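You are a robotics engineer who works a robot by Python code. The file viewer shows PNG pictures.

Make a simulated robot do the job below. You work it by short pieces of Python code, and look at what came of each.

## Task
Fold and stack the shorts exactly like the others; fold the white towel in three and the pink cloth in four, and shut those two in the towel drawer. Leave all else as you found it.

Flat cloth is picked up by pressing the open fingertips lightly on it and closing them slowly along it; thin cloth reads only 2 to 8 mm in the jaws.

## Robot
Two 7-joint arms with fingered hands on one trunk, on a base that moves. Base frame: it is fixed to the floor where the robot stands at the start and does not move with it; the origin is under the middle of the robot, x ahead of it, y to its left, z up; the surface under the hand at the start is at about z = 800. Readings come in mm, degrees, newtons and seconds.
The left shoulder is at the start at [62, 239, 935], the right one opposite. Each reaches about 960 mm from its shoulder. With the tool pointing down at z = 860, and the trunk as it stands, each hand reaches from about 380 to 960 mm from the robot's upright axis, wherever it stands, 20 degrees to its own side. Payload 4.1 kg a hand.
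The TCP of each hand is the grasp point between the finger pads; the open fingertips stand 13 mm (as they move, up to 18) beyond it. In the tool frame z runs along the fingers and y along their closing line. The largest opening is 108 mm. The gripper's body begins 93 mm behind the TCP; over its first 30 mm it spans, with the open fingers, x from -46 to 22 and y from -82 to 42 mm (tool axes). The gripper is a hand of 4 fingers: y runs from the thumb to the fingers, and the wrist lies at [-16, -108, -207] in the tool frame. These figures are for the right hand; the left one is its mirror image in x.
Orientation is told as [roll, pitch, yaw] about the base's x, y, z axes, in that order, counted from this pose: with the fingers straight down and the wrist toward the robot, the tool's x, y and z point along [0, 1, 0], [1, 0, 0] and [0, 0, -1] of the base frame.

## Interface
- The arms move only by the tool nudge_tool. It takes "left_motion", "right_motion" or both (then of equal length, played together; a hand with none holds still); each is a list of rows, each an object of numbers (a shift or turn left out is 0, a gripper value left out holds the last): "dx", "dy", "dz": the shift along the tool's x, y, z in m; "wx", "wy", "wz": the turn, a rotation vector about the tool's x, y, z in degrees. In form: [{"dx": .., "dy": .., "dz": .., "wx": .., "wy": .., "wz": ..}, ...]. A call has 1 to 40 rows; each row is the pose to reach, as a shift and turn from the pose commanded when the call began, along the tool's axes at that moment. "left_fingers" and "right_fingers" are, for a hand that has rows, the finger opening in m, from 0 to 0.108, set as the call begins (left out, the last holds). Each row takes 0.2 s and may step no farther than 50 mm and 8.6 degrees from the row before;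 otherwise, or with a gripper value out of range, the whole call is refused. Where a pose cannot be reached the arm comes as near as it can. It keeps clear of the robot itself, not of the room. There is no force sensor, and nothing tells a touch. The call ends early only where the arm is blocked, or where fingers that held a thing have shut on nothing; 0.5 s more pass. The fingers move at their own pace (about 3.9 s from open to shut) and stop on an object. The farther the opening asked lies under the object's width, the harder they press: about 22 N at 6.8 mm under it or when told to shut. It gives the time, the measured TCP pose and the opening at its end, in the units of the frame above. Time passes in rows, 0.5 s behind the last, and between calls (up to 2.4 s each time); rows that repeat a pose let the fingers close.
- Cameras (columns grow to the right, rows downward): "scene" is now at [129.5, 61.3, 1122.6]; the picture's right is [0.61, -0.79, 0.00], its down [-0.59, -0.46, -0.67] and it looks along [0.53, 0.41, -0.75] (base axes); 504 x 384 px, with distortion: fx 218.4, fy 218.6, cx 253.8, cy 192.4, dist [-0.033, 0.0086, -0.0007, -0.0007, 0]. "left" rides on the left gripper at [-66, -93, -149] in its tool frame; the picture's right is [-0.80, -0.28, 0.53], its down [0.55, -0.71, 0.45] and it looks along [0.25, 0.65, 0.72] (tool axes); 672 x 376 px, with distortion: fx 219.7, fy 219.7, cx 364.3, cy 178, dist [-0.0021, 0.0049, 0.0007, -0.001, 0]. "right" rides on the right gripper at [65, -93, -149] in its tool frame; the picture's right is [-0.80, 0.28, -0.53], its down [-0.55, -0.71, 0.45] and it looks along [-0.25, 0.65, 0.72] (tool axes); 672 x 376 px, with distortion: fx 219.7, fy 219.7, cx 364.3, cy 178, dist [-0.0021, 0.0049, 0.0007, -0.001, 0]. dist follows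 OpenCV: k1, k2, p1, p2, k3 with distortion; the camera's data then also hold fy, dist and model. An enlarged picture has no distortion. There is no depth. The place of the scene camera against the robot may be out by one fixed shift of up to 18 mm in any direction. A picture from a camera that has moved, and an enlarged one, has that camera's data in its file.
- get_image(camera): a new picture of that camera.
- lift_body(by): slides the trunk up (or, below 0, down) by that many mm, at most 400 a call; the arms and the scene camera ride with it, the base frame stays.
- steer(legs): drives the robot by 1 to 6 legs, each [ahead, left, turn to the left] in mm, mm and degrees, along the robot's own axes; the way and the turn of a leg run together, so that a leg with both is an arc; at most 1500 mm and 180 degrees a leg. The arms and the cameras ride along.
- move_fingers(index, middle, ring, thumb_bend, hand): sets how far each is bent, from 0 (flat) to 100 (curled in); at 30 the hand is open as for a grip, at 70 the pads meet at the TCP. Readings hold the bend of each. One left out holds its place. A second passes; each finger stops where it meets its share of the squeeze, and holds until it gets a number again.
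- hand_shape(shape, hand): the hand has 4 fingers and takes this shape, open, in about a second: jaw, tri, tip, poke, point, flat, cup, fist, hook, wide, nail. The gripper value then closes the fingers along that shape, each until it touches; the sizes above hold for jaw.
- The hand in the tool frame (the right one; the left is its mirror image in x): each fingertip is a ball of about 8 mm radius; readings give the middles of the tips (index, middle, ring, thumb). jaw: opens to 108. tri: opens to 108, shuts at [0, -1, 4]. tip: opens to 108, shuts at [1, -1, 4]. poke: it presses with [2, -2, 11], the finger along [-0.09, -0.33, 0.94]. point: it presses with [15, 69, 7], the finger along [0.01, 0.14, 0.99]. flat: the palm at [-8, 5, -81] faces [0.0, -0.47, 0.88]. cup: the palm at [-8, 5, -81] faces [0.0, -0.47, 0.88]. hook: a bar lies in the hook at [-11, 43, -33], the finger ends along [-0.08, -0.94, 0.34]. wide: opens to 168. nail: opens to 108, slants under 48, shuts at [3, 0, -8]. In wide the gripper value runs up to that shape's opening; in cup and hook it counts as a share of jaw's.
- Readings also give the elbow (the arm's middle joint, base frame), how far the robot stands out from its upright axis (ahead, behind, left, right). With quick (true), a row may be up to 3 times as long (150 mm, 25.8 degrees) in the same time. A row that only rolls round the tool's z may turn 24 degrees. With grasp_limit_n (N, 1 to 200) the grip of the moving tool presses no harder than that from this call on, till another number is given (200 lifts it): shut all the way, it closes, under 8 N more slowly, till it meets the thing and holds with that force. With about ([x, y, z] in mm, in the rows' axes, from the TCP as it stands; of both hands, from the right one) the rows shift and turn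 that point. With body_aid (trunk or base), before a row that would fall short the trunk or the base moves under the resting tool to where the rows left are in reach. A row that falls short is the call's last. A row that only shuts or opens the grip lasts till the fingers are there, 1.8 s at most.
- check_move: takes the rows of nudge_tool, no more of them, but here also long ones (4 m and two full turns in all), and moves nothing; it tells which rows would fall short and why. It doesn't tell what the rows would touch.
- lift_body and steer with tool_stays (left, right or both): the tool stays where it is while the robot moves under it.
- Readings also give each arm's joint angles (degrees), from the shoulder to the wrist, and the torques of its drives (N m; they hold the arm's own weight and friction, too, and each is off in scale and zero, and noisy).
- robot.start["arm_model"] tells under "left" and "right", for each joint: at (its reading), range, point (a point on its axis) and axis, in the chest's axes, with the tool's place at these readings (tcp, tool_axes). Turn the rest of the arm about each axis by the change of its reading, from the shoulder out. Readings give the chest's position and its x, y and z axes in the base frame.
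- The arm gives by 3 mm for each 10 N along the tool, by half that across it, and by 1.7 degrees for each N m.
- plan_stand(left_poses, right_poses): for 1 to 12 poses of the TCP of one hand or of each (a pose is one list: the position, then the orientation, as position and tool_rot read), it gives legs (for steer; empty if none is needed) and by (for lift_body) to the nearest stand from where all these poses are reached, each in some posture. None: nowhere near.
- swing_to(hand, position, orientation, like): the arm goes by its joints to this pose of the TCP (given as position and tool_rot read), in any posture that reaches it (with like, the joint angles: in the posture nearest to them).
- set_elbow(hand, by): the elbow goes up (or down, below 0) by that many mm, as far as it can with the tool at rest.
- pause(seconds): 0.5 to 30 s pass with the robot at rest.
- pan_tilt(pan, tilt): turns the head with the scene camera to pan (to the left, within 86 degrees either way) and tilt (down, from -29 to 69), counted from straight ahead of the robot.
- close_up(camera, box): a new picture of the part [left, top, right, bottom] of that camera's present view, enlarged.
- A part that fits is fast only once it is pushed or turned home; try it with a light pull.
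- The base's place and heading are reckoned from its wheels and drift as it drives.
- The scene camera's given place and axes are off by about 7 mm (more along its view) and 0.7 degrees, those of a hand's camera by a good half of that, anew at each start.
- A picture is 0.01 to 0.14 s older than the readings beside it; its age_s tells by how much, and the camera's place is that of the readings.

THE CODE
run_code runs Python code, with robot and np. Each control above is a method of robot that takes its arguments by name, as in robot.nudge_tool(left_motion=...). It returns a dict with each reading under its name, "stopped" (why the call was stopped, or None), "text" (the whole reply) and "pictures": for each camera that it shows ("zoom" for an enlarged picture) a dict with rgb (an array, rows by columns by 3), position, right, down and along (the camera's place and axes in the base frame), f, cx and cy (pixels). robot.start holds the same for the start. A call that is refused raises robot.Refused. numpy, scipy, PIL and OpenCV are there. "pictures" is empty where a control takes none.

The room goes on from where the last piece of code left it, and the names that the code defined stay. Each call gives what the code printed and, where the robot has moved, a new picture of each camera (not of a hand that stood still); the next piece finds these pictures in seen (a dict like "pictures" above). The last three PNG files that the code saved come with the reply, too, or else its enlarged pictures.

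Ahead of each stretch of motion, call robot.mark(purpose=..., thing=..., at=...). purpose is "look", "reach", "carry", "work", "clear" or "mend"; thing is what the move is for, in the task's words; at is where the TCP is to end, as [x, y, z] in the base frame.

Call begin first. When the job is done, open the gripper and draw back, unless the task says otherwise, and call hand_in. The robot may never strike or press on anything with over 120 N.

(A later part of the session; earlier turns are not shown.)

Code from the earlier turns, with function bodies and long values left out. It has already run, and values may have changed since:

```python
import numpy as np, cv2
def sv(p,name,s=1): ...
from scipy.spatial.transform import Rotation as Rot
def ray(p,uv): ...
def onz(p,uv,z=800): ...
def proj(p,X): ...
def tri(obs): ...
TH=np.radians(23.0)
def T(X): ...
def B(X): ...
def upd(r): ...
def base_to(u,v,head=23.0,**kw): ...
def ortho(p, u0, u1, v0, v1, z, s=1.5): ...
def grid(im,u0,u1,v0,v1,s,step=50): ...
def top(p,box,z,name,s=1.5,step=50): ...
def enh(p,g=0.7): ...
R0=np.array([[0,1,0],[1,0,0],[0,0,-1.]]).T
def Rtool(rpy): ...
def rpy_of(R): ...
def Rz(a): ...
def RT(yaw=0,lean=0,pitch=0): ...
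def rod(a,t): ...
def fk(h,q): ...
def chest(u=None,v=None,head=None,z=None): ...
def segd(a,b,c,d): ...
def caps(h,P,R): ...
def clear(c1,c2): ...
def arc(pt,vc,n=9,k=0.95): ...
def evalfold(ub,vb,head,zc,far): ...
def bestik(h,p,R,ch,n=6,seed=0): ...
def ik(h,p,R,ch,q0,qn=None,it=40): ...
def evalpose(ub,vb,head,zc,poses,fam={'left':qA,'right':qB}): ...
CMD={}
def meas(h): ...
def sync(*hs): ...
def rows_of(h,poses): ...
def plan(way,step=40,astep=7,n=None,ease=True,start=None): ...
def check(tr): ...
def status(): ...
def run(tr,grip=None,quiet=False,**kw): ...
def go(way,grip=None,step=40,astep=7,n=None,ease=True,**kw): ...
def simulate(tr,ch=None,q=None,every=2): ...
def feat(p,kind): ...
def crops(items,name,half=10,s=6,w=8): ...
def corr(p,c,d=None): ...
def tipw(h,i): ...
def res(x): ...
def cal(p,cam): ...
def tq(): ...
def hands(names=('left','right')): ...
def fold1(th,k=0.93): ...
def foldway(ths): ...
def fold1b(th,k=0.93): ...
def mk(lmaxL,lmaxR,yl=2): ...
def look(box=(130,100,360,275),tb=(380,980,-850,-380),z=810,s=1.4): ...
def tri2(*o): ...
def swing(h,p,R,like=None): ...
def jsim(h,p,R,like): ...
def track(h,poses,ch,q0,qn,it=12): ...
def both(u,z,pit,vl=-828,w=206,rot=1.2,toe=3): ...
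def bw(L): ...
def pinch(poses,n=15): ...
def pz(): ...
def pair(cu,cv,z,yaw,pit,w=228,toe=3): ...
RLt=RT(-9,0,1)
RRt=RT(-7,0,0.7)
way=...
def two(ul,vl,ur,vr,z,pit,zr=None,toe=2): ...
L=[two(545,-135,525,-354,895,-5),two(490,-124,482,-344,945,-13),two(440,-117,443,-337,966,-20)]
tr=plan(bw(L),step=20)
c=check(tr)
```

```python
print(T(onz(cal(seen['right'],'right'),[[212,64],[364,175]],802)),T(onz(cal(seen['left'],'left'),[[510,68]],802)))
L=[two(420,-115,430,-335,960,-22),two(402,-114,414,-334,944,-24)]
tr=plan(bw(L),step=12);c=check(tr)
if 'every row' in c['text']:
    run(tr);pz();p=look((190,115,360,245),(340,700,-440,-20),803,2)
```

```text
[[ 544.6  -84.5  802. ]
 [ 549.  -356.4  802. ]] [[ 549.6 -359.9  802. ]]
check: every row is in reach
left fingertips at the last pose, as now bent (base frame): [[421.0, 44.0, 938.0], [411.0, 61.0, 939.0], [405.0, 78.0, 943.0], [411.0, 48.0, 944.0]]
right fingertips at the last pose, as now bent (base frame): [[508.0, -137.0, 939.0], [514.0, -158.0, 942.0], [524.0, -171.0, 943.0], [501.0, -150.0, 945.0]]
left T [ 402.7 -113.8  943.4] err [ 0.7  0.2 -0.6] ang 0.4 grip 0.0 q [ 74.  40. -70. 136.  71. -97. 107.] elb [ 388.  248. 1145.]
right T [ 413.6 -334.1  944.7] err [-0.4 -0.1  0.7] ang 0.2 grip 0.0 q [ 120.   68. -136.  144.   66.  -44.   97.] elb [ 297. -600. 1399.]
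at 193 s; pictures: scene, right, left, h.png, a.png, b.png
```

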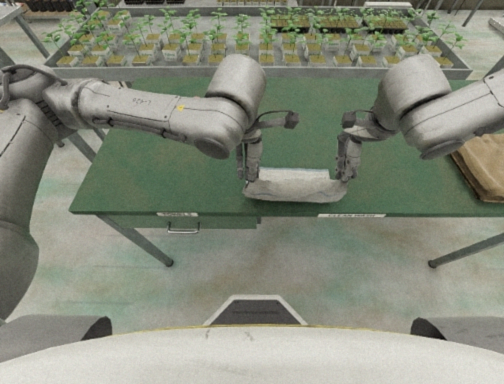

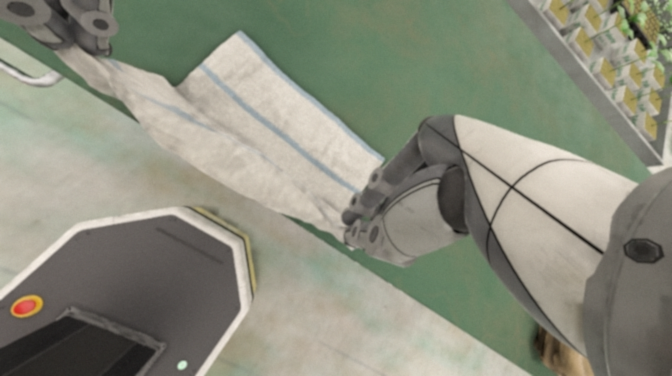

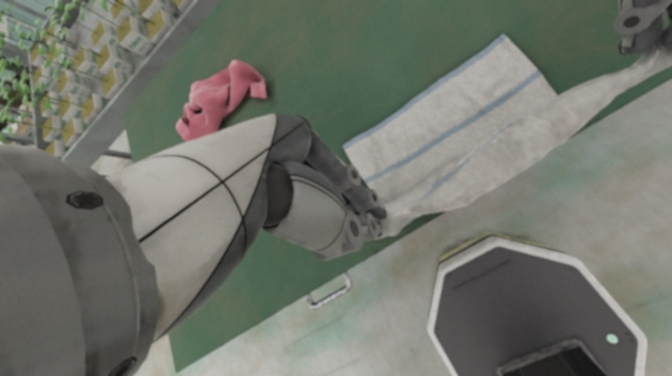

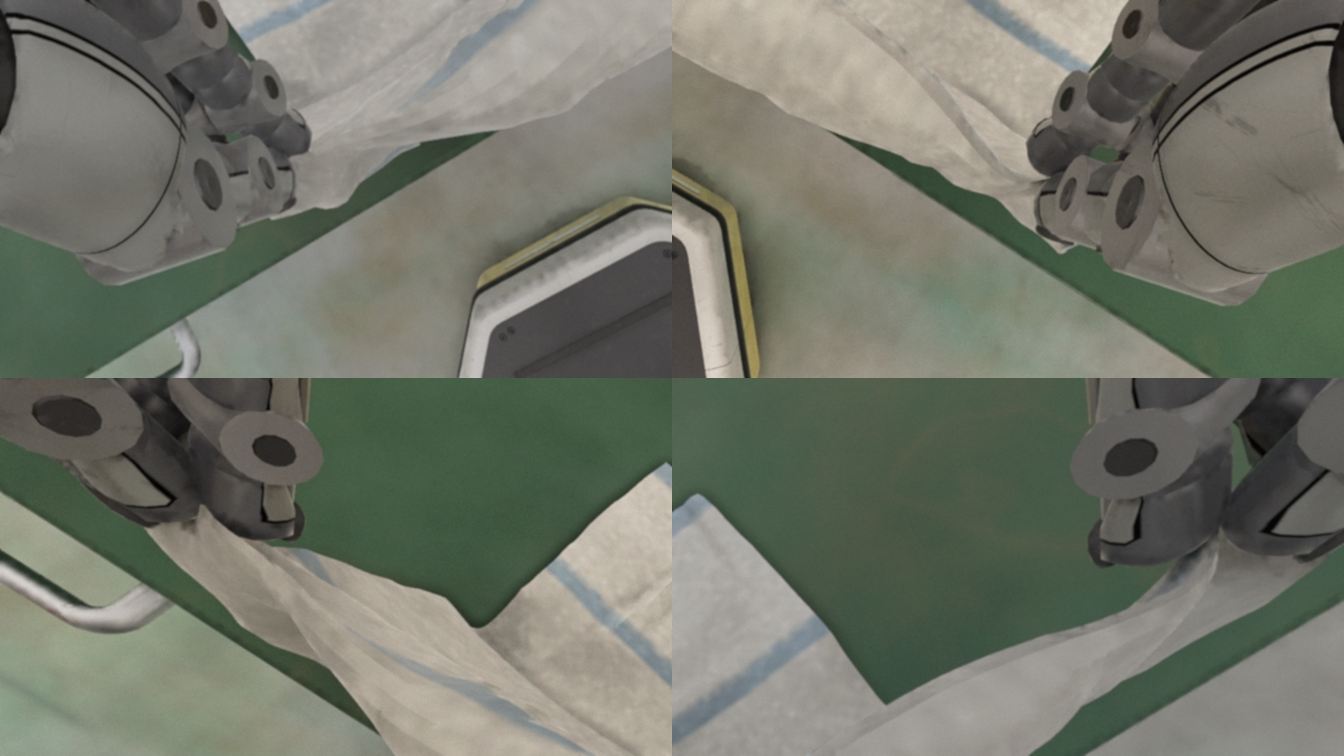

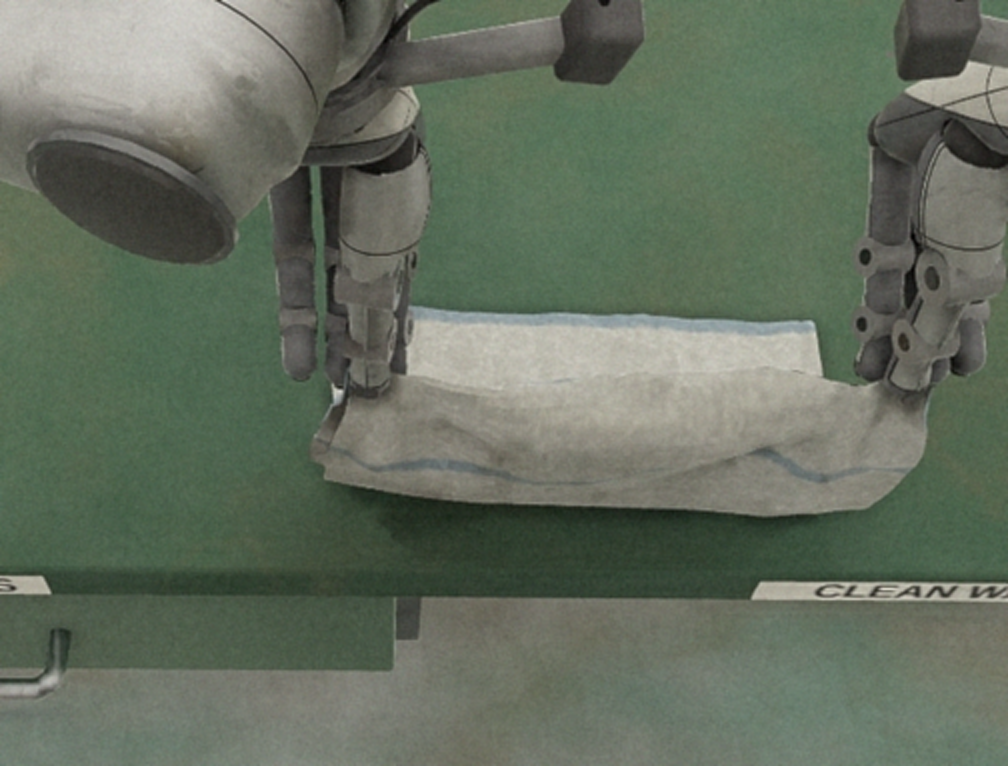

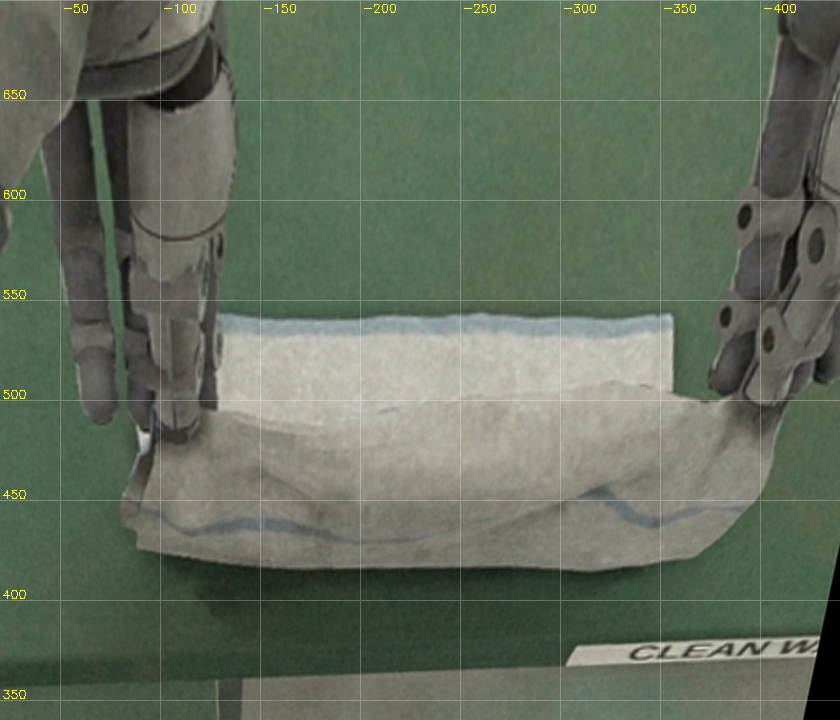

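```python
L=[two(408,-113,416,-333,957,-24,955),two(434,-112,440,-332,940,-26,938),two(482,-111,485,-331,895,-31),two(533,-110,533,-330,847,-37),two(562,-110,561,-330,827,-40)]
robot.mark(purpose='work',thing='white towel',at=L[-1][0][0].tolist())
tr=plan(bw(L),step=18);c=check(tr)
if 'every row' in c['text']:
    run(tr);p=look((190,115,360,245),(340,700,-440,-20),806,2);hands()
```

```text
check: every row is in reach
left fingertips at the last pose, as now bent (base frame): [[565.0, 109.0, 821.0], [556.0, 127.0, 823.0], [552.0, 145.0, 826.0], [557.0, 115.0, 829.0]]
right fingertips at the last pose, as now bent (base frame): [[641.0, -77.0, 822.0], [647.0, -97.0, 826.0], [656.0, -110.0, 826.0], [635.0, -88.0, 831.0]]
left T [ 562.8 -110.8  827.3] err [ 0.8 -0.8  0.3] ang 0.2 grip 0.0 q [ 71.  28. -72.  86.  78. -86.  67.] elb [ 399.  180. 1094.]
right T [ 560.6 -329.4  827.9] err [-0.4  0.6  0.9] ang 0.2 grip 0.0 q [  96.   49. -119.   99.  105.  -49.   58.] elb [ 404. -523. 1276.]
at 196 s; pictures: scene, right, left, a.png, b.png, h.png
```

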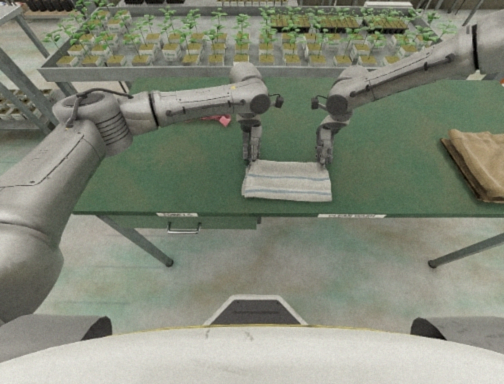

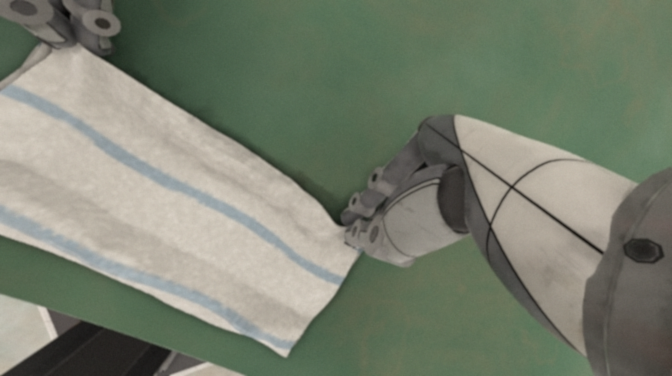

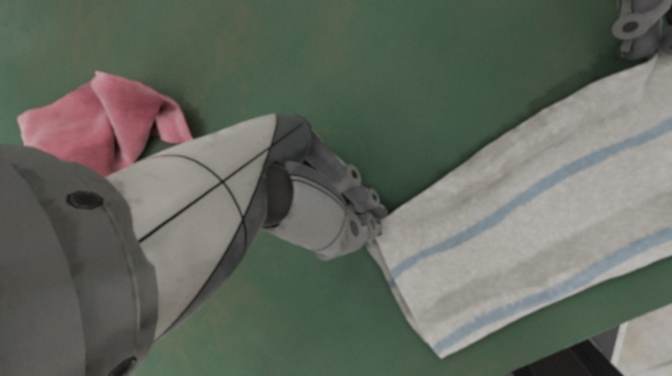

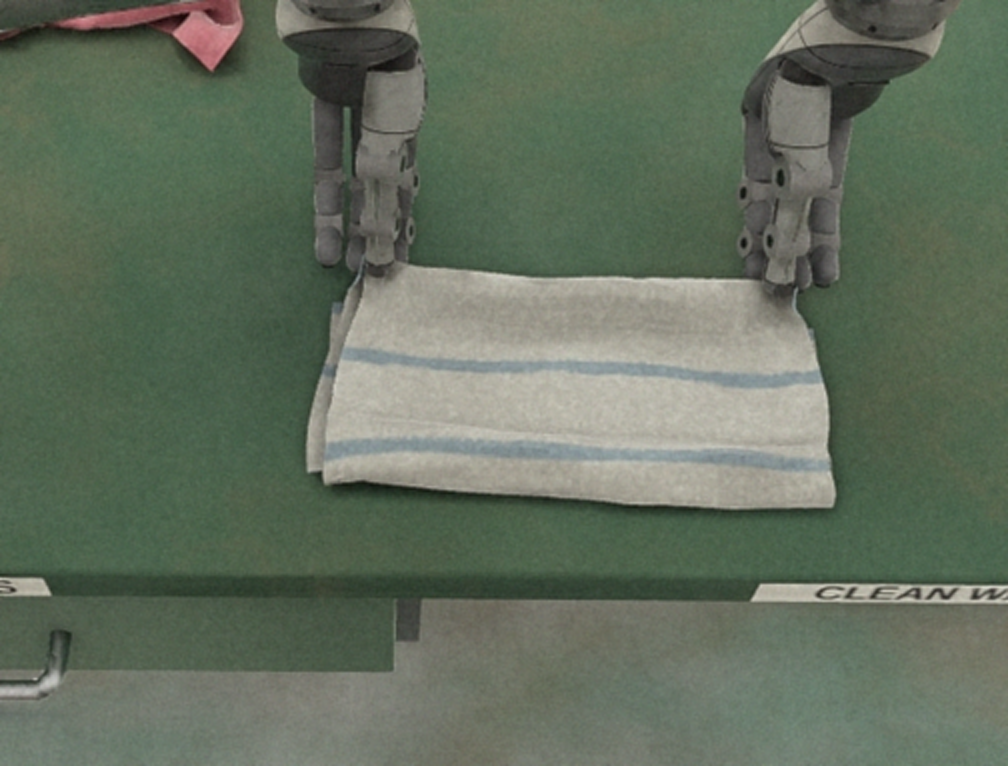

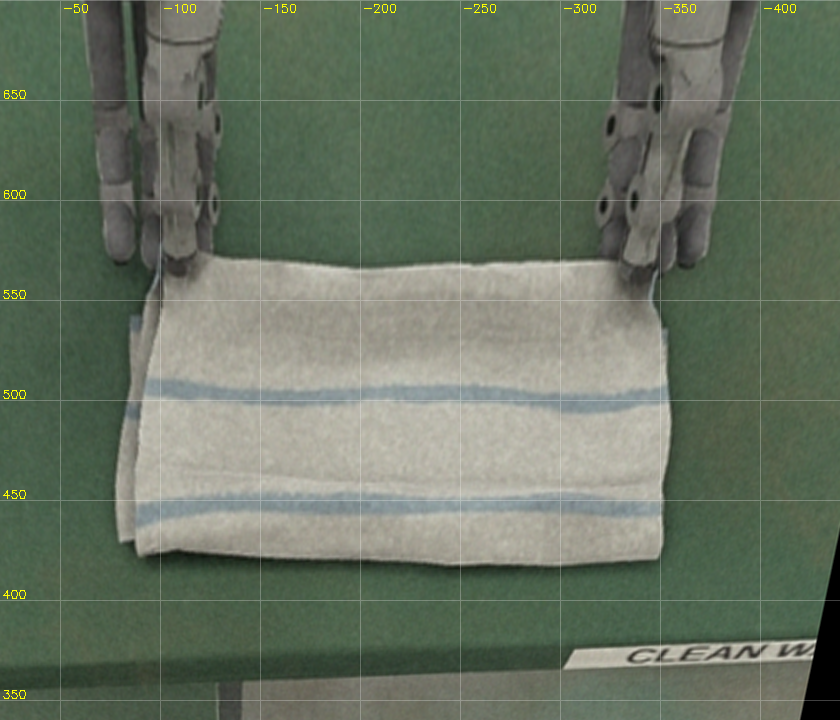

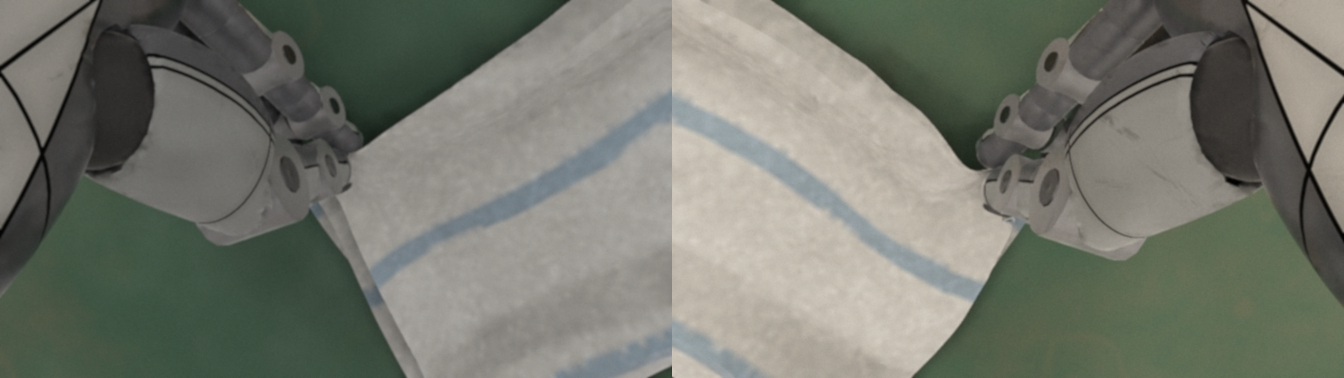

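```python
robot.mark(purpose='clear',thing='white towel',at=B([600,-100,900]).tolist())
RL=CMD['left'][1];RR=CMD['right'][1]
run(plan({'left':[(B([564,-110,833]),RL)],'right':[(B([563,-330,833]),RR)]},n=4,ease=False),{'left':40,'right':40},quiet=True)
way={'left':[(B([585,-108,850]),RL),(B([610,-60,920]),RT(0,0,-22)),(B([640,130,980]),RT(0,0,-5))],'right':[(B([584,-332,850]),RR),(B([600,-330,920]),RT(0,0,-22)),(B([600,-330,980]),RT(0,0,-5))]}
tr=plan(way,step=35);c=check(tr)
if 'every row' in c['text']:
    run(tr);p=look((190,115,360,245),(340,700,-440,-20),806,2)
    sv(robot.close_up(camera='scene',box=[160,80,244,144])['pictures']['zoom'],'c.png',2)
```

```text
check: every row is in reach
left fingertips at the last pose, as now bent (base frame): [[568.0, 372.0, 973.0], [561.0, 390.0, 973.0], [554.0, 407.0, 976.0], [512.0, 360.0, 979.0]]
right fingertips at the last pose, as now bent (base frame): [[702.0, -52.0, 974.0], [709.0, -68.0, 974.0], [718.0, -84.0, 978.0], [656.0, -82.0, 980.0]]
left T [640.7 129.2 979.5] err [ 0.7 -0.8 -0.5] ang 0.2 grip 41.2 q [ 69.  64. -66. 111.  59. -72.  63.] elb [ 296.  380. 1181.]
right T [ 600.1 -330.   980.8] err [0.1 0.  0.8] ang 0.1 grip 39.4 q [ 110.   66. -122.  124.   57.  -49.   97.] elb [ 330. -594. 1358.]
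at 201 s; pictures: scene, right, left, a.png, b.png, c.png
```

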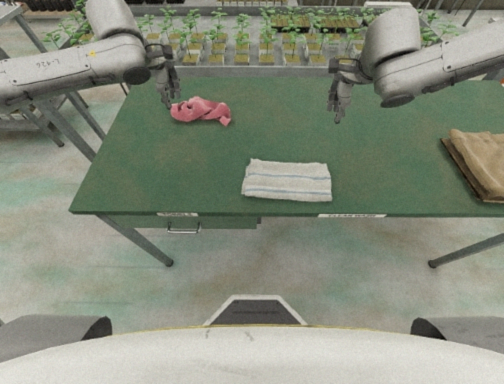

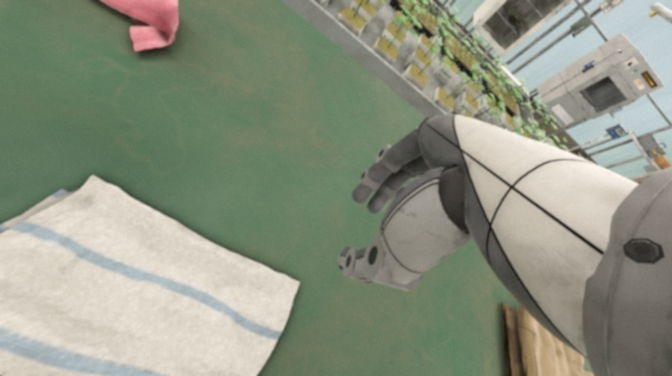

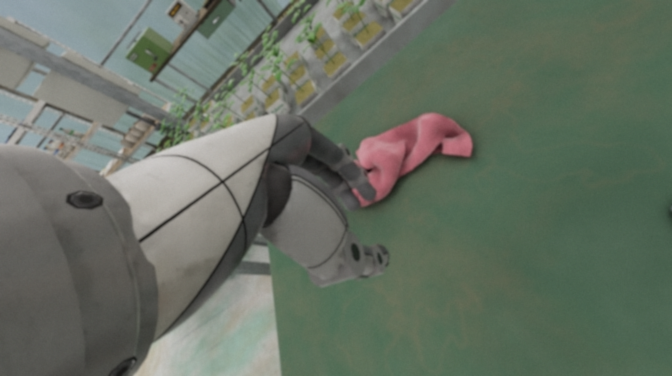

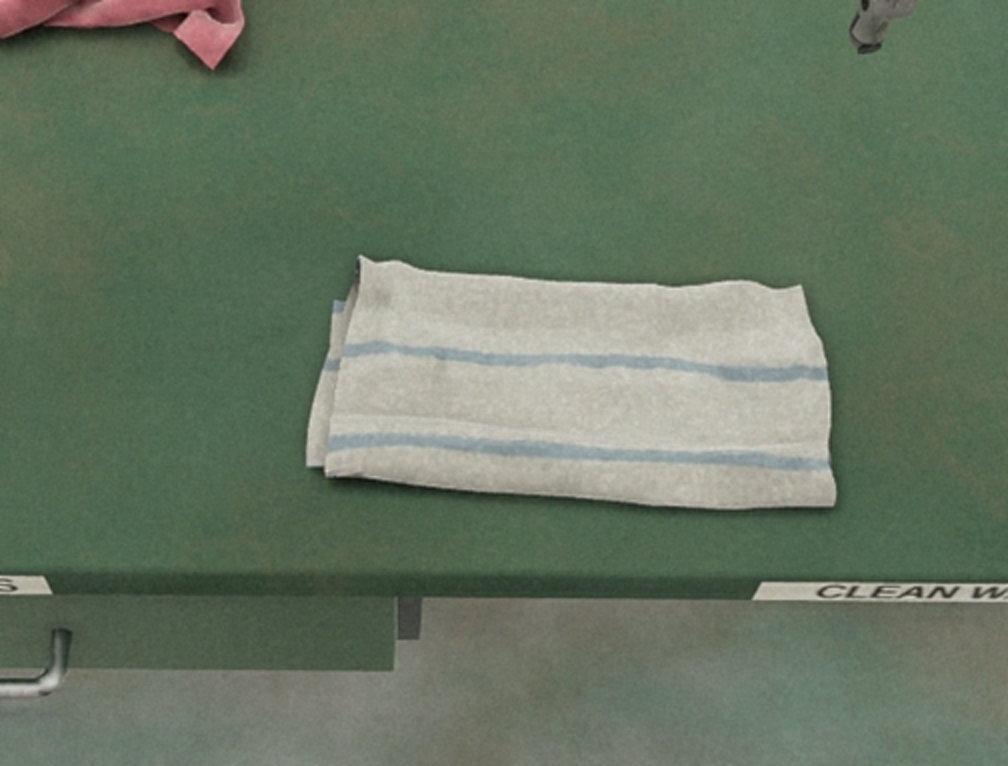

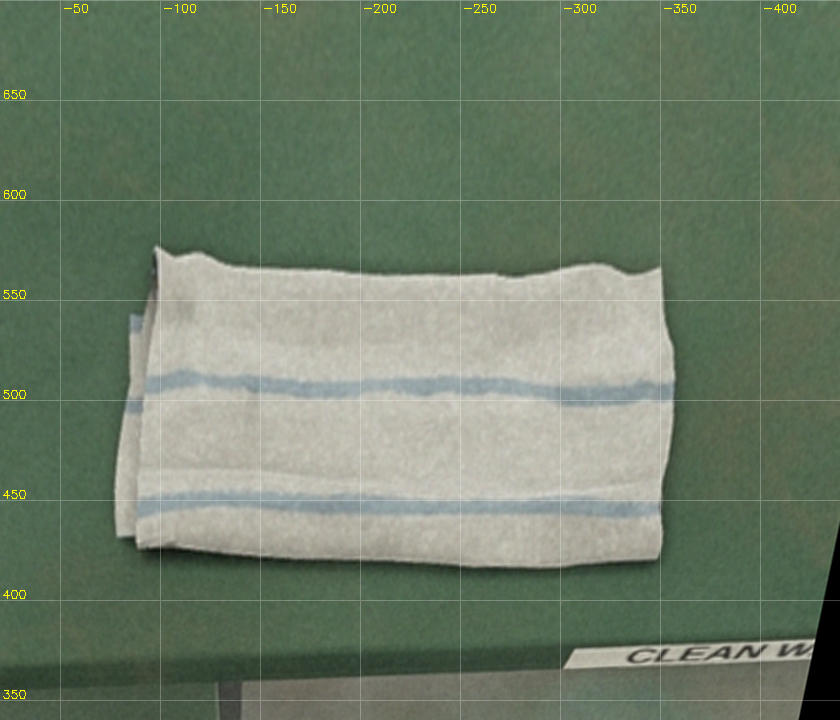

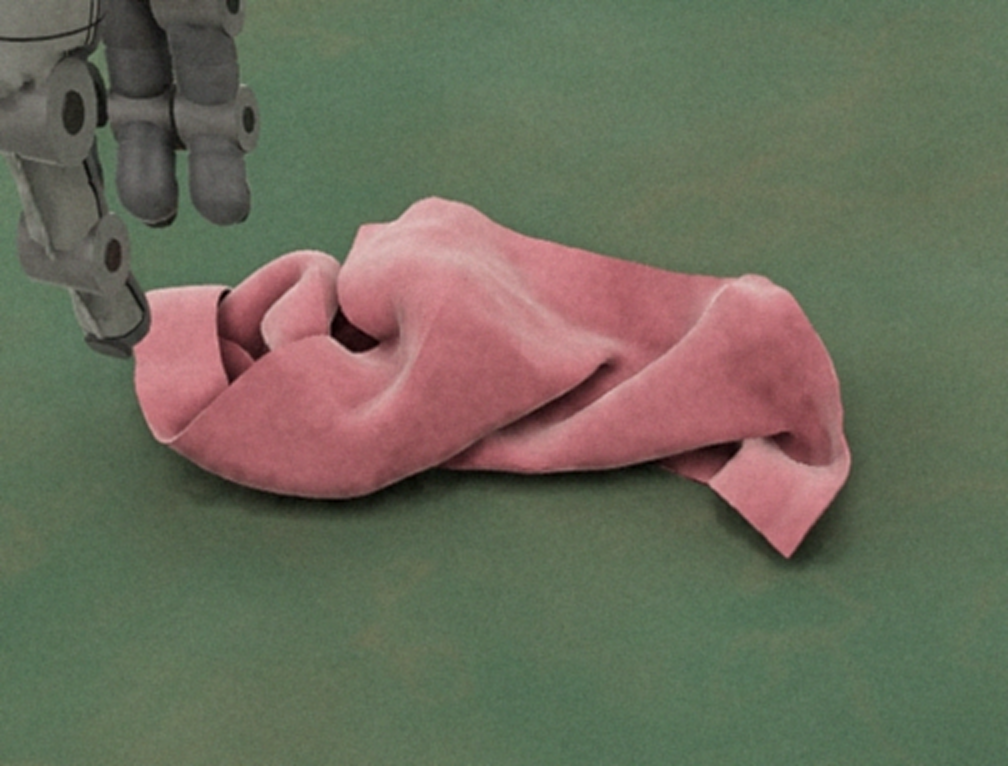

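```python
robot.mark(purpose='reach',thing='pink cloth',at=B([770,-20,980]).tolist())
base_to(130,120,24.5);sync();status()
p=robot.close_up(camera='scene',box=[205,108,305,184])['pictures']['zoom'];sv(p,'a.png',2)
```

```text
base [125.4 117.1] 25.0
left T [815.9 380.7 978.7] err [0. 0. 0.] ang 0.0 grip 41.2 q [ 69.  64. -66. 111.  59. -72.  63.] elb [ 472.  634. 1181.]
right T [770.8 -78.  980.4] err [0. 0. 0.] ang 0.0 grip 39.4 q [ 110.   66. -122.  124.   58.  -49.   97.] elb [ 498. -340. 1358.]
at 203 s; pictures: scene, right, left, a.png
```

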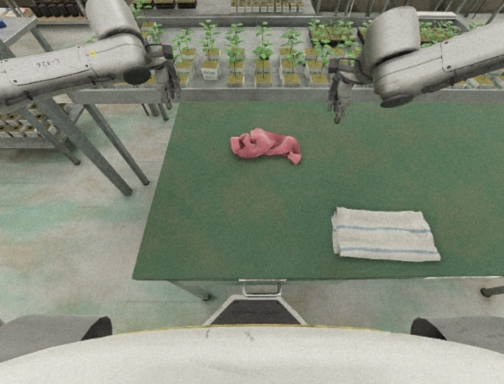

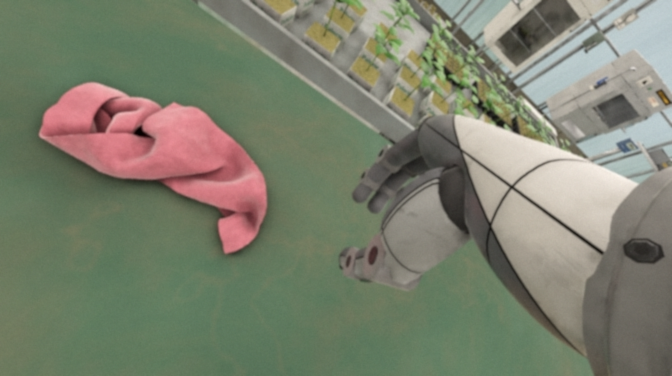

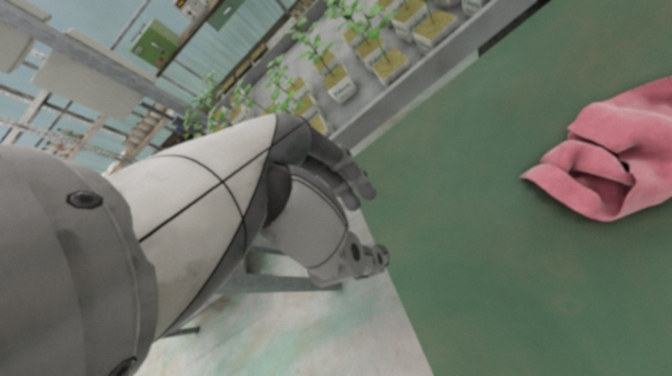

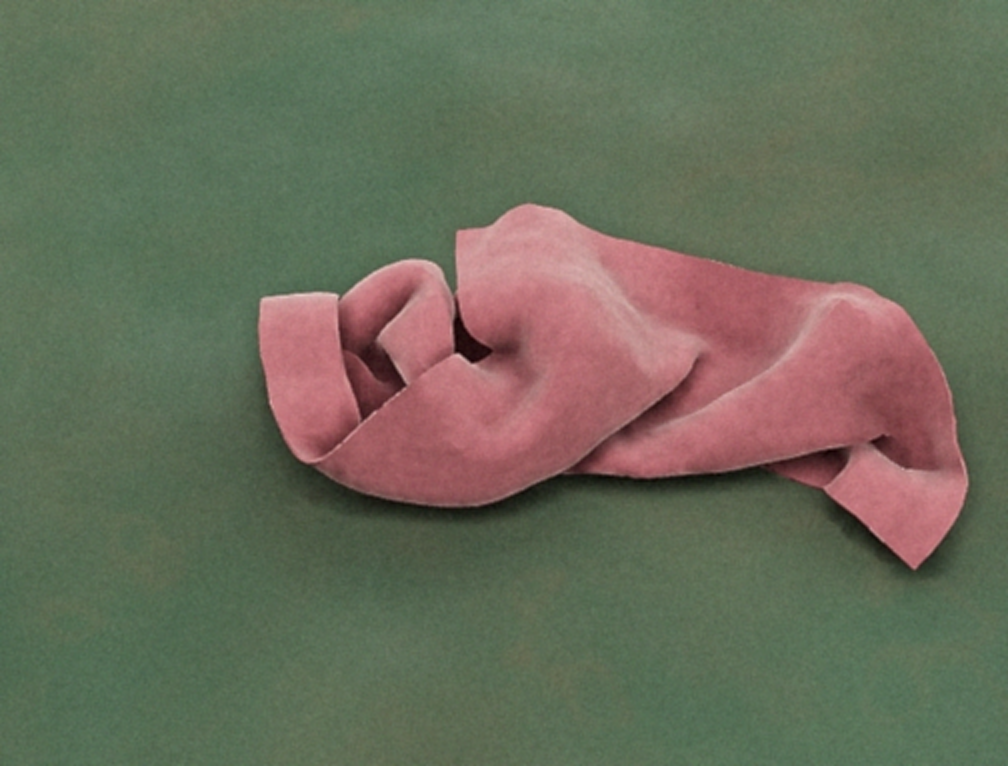

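```python
ps=p
pr_=robot.close_up(camera='right',box=[20,70,340,260])['pictures']['zoom'];sv(pr_,'a.png',2)
pl_=robot.close_up(camera='left',box=[470,70,672,230])['pictures']['zoom'];sv(enh(pl_,.85),'b.png',2)
ps2=robot.close_up(camera='scene',box=[222,114,306,178])['pictures']['zoom'];sv(enh(ps2,.8),'c.png',2.6)
tri2((ps,'scene',[916/2,569/2]),(seen['right'],'right',[224,254]))
tri2((ps,'scene',[260/2,299/2]),(seen['left'],'left',[520,176]))
tri2((ps,'scene',[457/2,230/2]),(seen['left'],'left',[568,128]))
```

```text
[725.4   2.7 807.9] [0.4 0.4]
[832.6 227.7 818.1] [1.5 1.5]
[847.1 158.9 838.4] [0.7 0.7]
at 203 s; pictures: a.png, b.png, c.png
```

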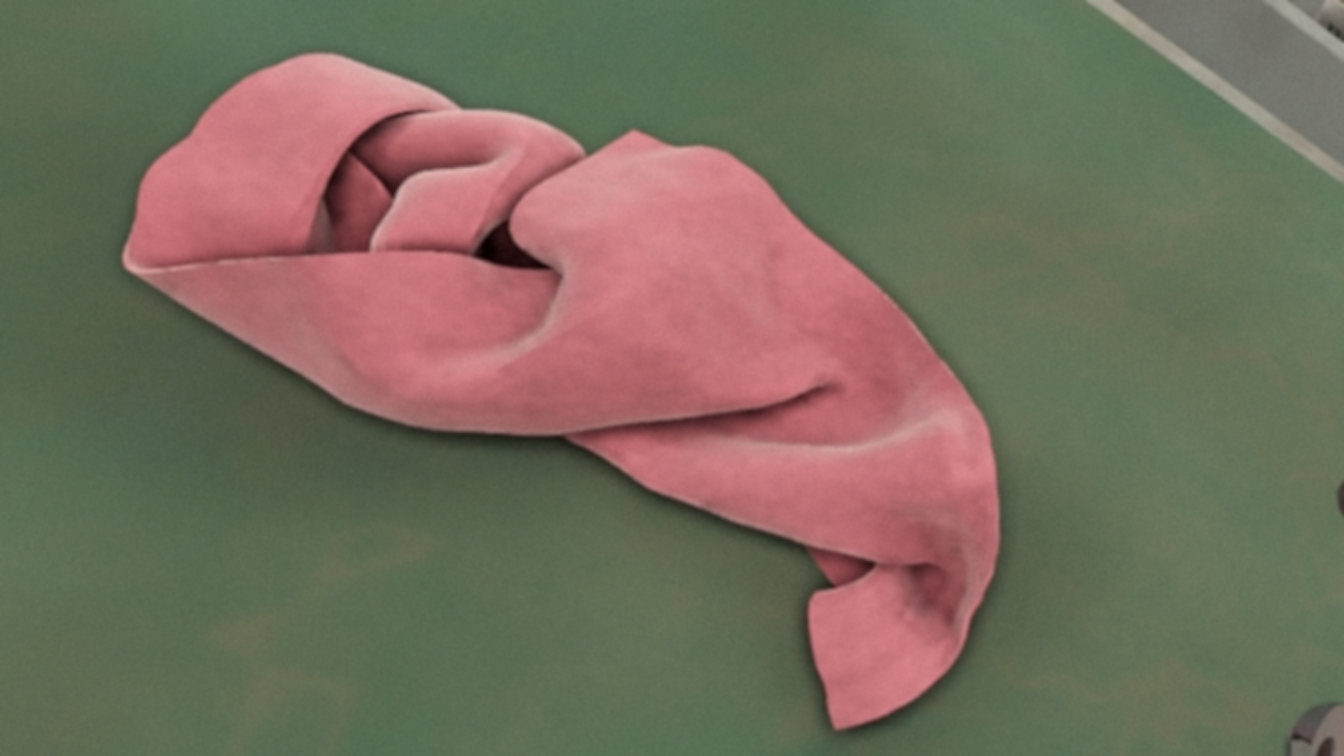

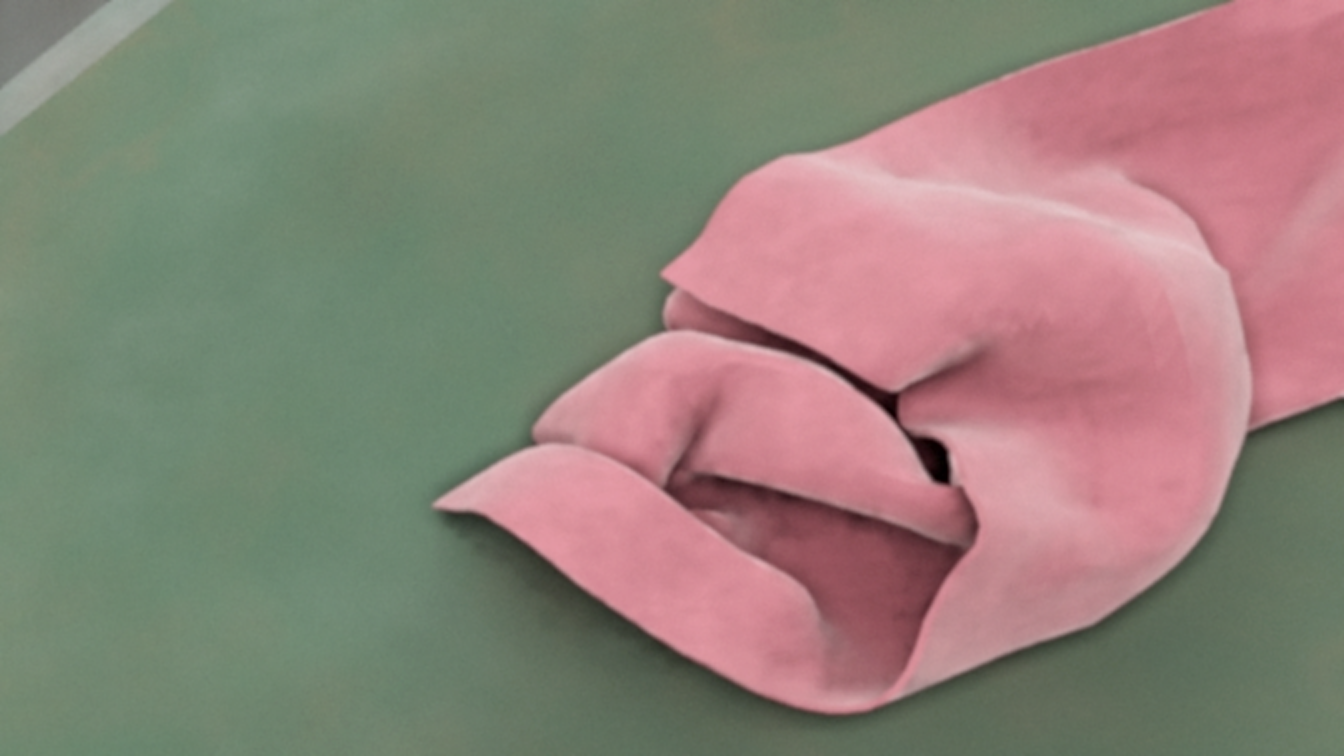

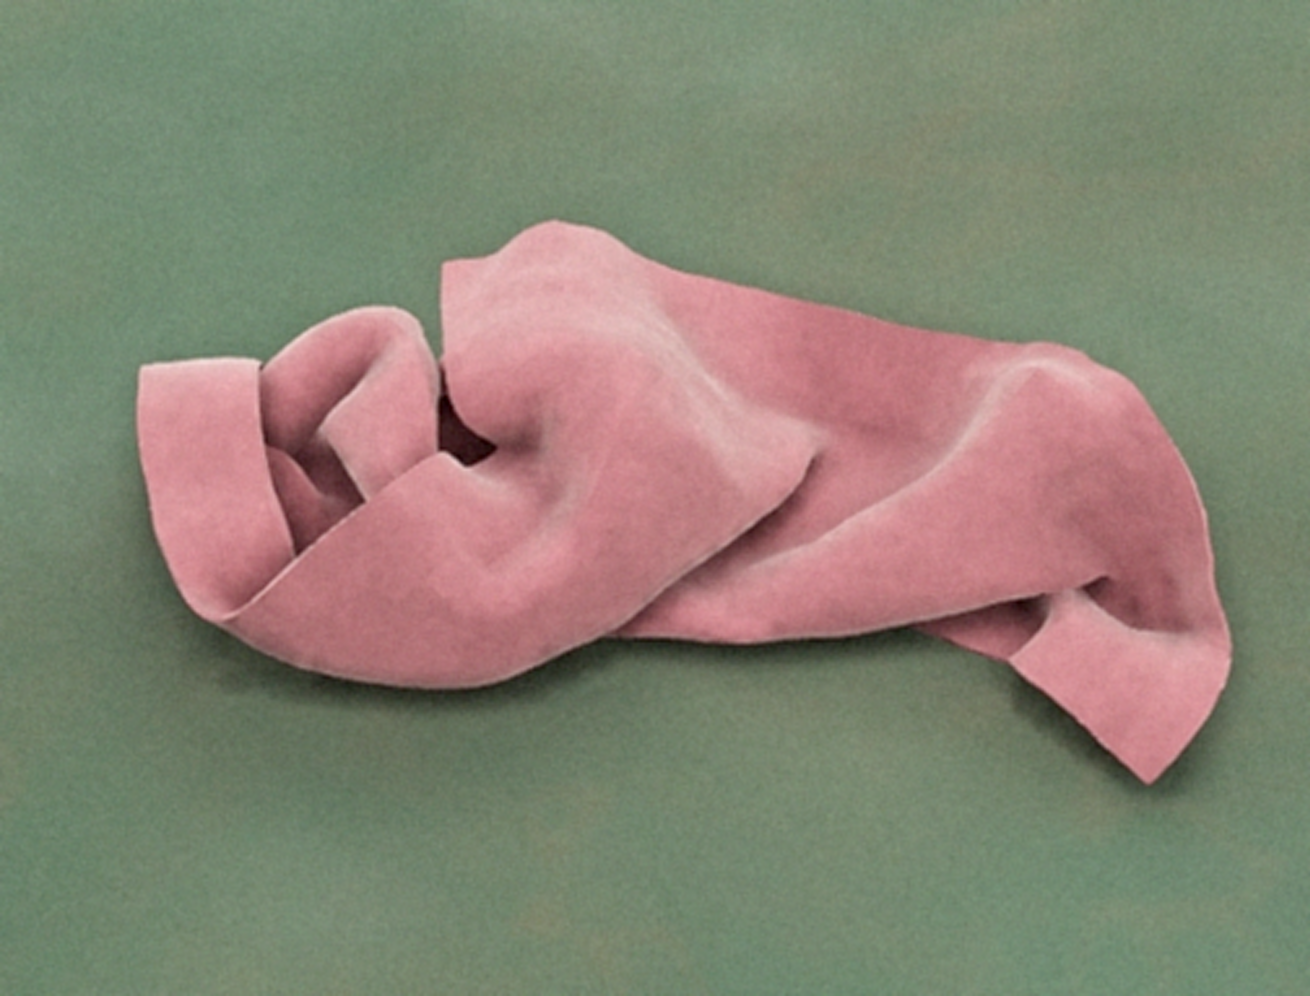

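```python
robot.mark(purpose='reach',thing='pink cloth',at=B([850,150,915]).tolist())
way={'left':[(B([845,260,950]),RT(-25)),(B([862,168,915]),RT(-50))],'right':[(B([745,-30,930]),RT(8)),(B([728,2,885]),RT(15))]}
tr=plan(way,step=35);c=check(tr)
if 'every row' in c['text']:
    run(tr,{'left':34,'right':32})
    pl2=robot.close_up(camera='left',box=[330,130,560,330])['pictures']['zoom'];sv(enh(pl2,.85),'b.png',2)
    pr2=robot.close_up(camera='right',box=[150,50,420,290])['pictures']['zoom'];sv(pr2,'a.png',2)
```

```text
check: every row is in reach
left fingertips at the last pose, as now bent (base frame): [[749.0, 470.0, 912.0], [757.0, 487.0, 912.0], [765.0, 503.0, 915.0], [703.0, 506.0, 913.0]]
right fingertips at the last pose, as now bent (base frame): [[686.0, 309.0, 881.0], [697.0, 295.0, 880.0], [708.0, 281.0, 885.0], [648.0, 267.0, 882.0]]
left T [861.9 167.8 915.3] err [-0.1 -0.2  0.3] ang 0.3 grip 34.8 q [ 73.  40. -71.  90.  72. -51.  16.] elb [ 559.  507. 1138.]
right T [727.8   1.7 885.1] err [-0.2 -0.3  0.1] ang 0.2 grip 30.7 q [  94.   57. -119.  126.   28.  -50.  107.] elb [ 546. -320. 1276.]
at 206 s; pictures: scene, right, left, b.png, a.png
```

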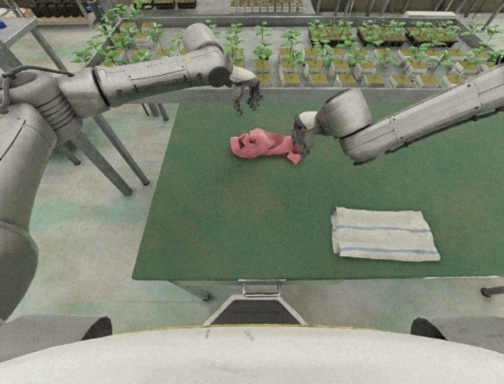

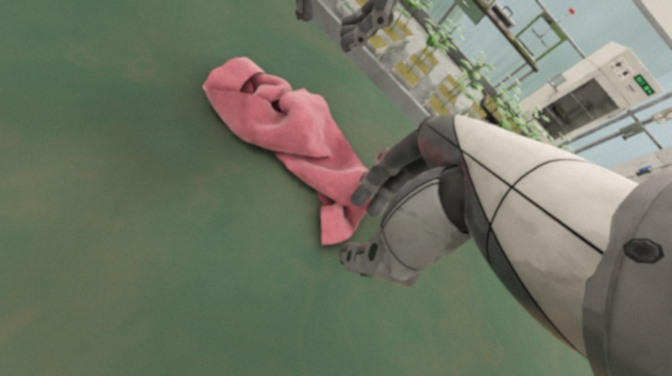

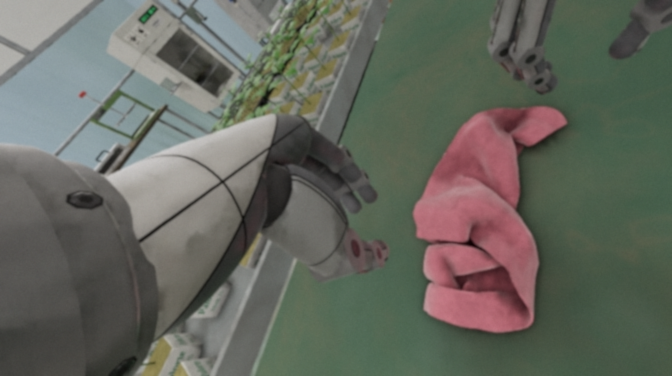

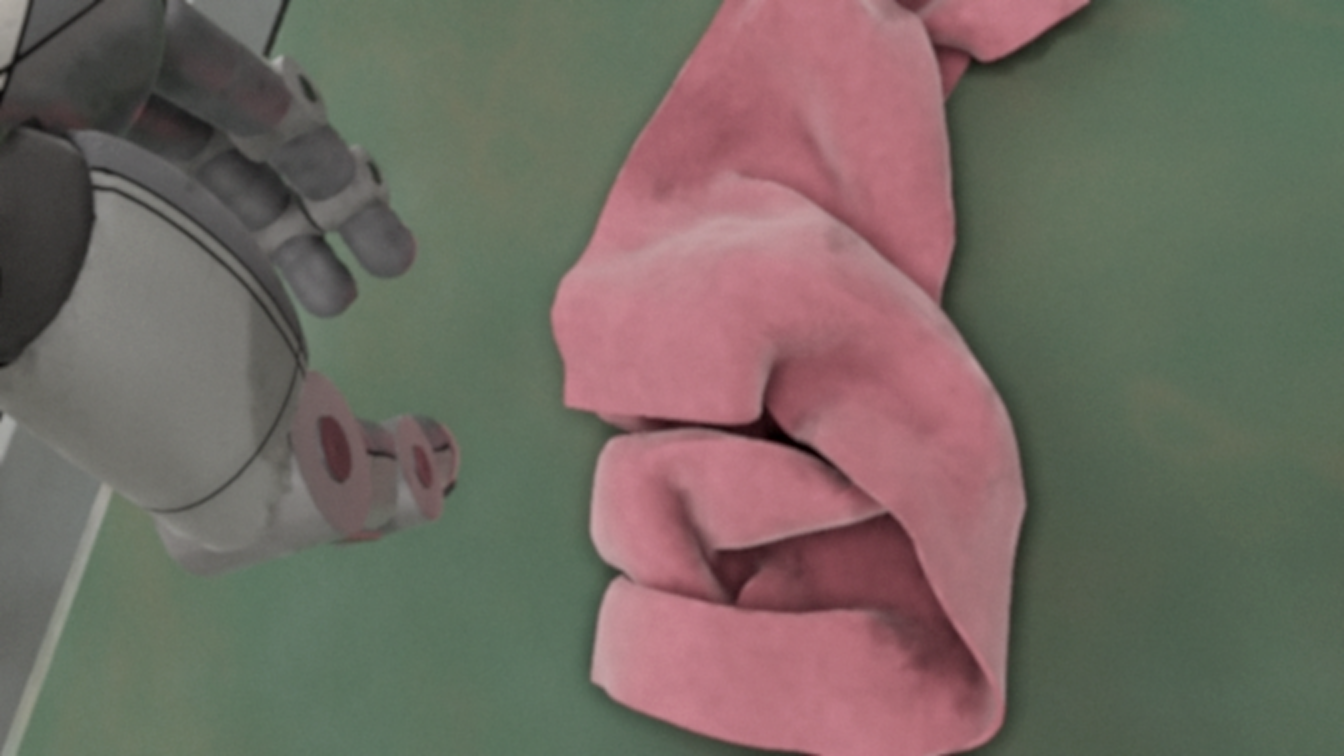

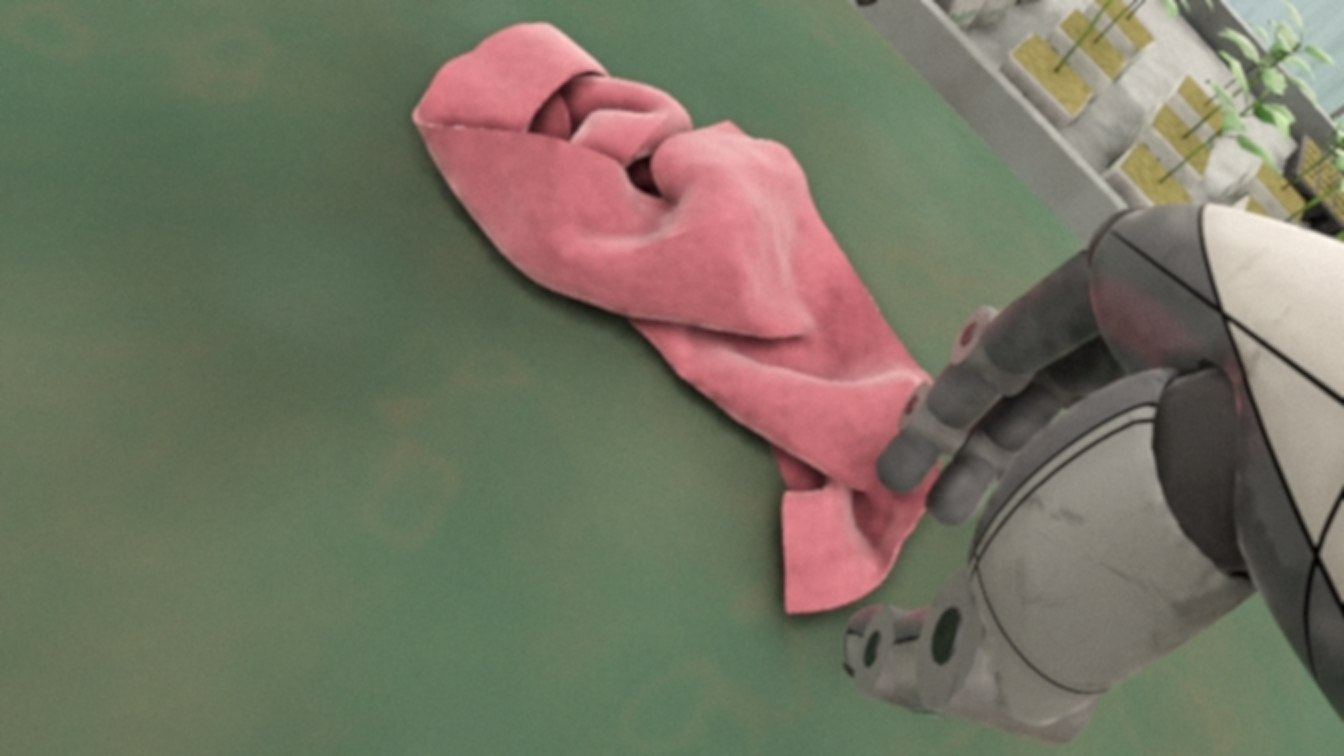

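```python
h2=lambda a:list(np.array(a)/2)
print('C2');tri2((pl2,'left',h2([565,404])),(pr2,'right',h2([730,121])),(ps,'scene',h2([457,230])))
print('hump');tri2((pl2,'left',h2([552,310])),(pr2,'right',h2([783,146])),(ps,'scene',h2([530,205])))
print('hump2');tri2((pl2,'left',h2([590,250])),(pr2,'right',h2([806,190])),(ps,'scene',h2([590,228])))
print('edge2');tri2((pl2,'left',h2([757,420])),(pr2,'right',h2([652,165])),(ps,'scene',h2([462,325])))
print('C1');tri2((seen['left'],'left',[567,122]),(pr2,'right',h2([787,613])),(ps,'scene',h2([916,569])))
print('C1 left fold');tri2((pl2,'left',h2([985,62])),(pr2,'right',h2([783,492])),(ps,'scene',h2([825,487])))
print('C1 right');tri2((pr_,'right',h2([962,650])),(pr2,'right',h2([882,582])),(ps,'scene',h2([967,480])))
# plane sweep
def hmap(views,box,zs,s=1.5,win=13):
    best=None
    for z in zs:
        ims=[]
        for p,c in views:
            g=cv2.cvtColor(ortho(cal(p,c),*box,z,s),cv2.COLOR_RGB2GRAY).astype('f4');g=cv2.GaussianBlur(g,(0,0),1.0);g=np.log(g+5);ims.append(g-cv2.GaussianBlur(g,(0,0),5))
        sc=0
        for i in range(len(ims)):
            for j in range(i):
                f=lambda a:cv2.GaussianBlur(a,(0,0),win/2.5)
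                sc=sc+f(ims[i]*ims[j])/np.sqrt(f(ims[i]**2)*f(ims[j]**2)+1e-9)
        if best is None: best=sc;Zb=np.full(sc.shape,z,'f4')
        else: m=sc>best;best[m]=sc[m];Zb[m]=z
    return Zb,best
box=(700,900,-40,250)
Zb,sc=hmap([(pl2,'left'),(pl_,'left'),(pr2,'right'),(pr_,'right'),(ps2,'scene')],box,np.arange(798,870,2),2)
im=cv2.applyColorMap(((Zb-798)/72*255).astype('u1'),cv2.COLORMAP_JET)[...,::-1]
sv(np.vstack([grid(im,*box,2,20),grid(ortho(cal(pl2,'left'),*box,840,2),*box,2,20)]),'a.png',1.5)
```

```text
C2
[852.1 159.1 832.9] [0.5 0.7 0.7]
hump
[857.8 134.5 840.5] [0.9 0.9 0.3]
hump2
[851.1 113.6 837.9] [1.3 1.2 1.2]
edge2
[801.2 153.6 835.7] [1.  1.8 2.3]
C1
[726.8   2.  806.8] [0.2 0.4 0.4]
C1 left fold
[759.   31.5 808.3] [0.2 0.6 0.6]
C1 right
[761.5 -16.6 810.5] [1.4 2.  0.8]
at 206 s; pictures: a.png
```

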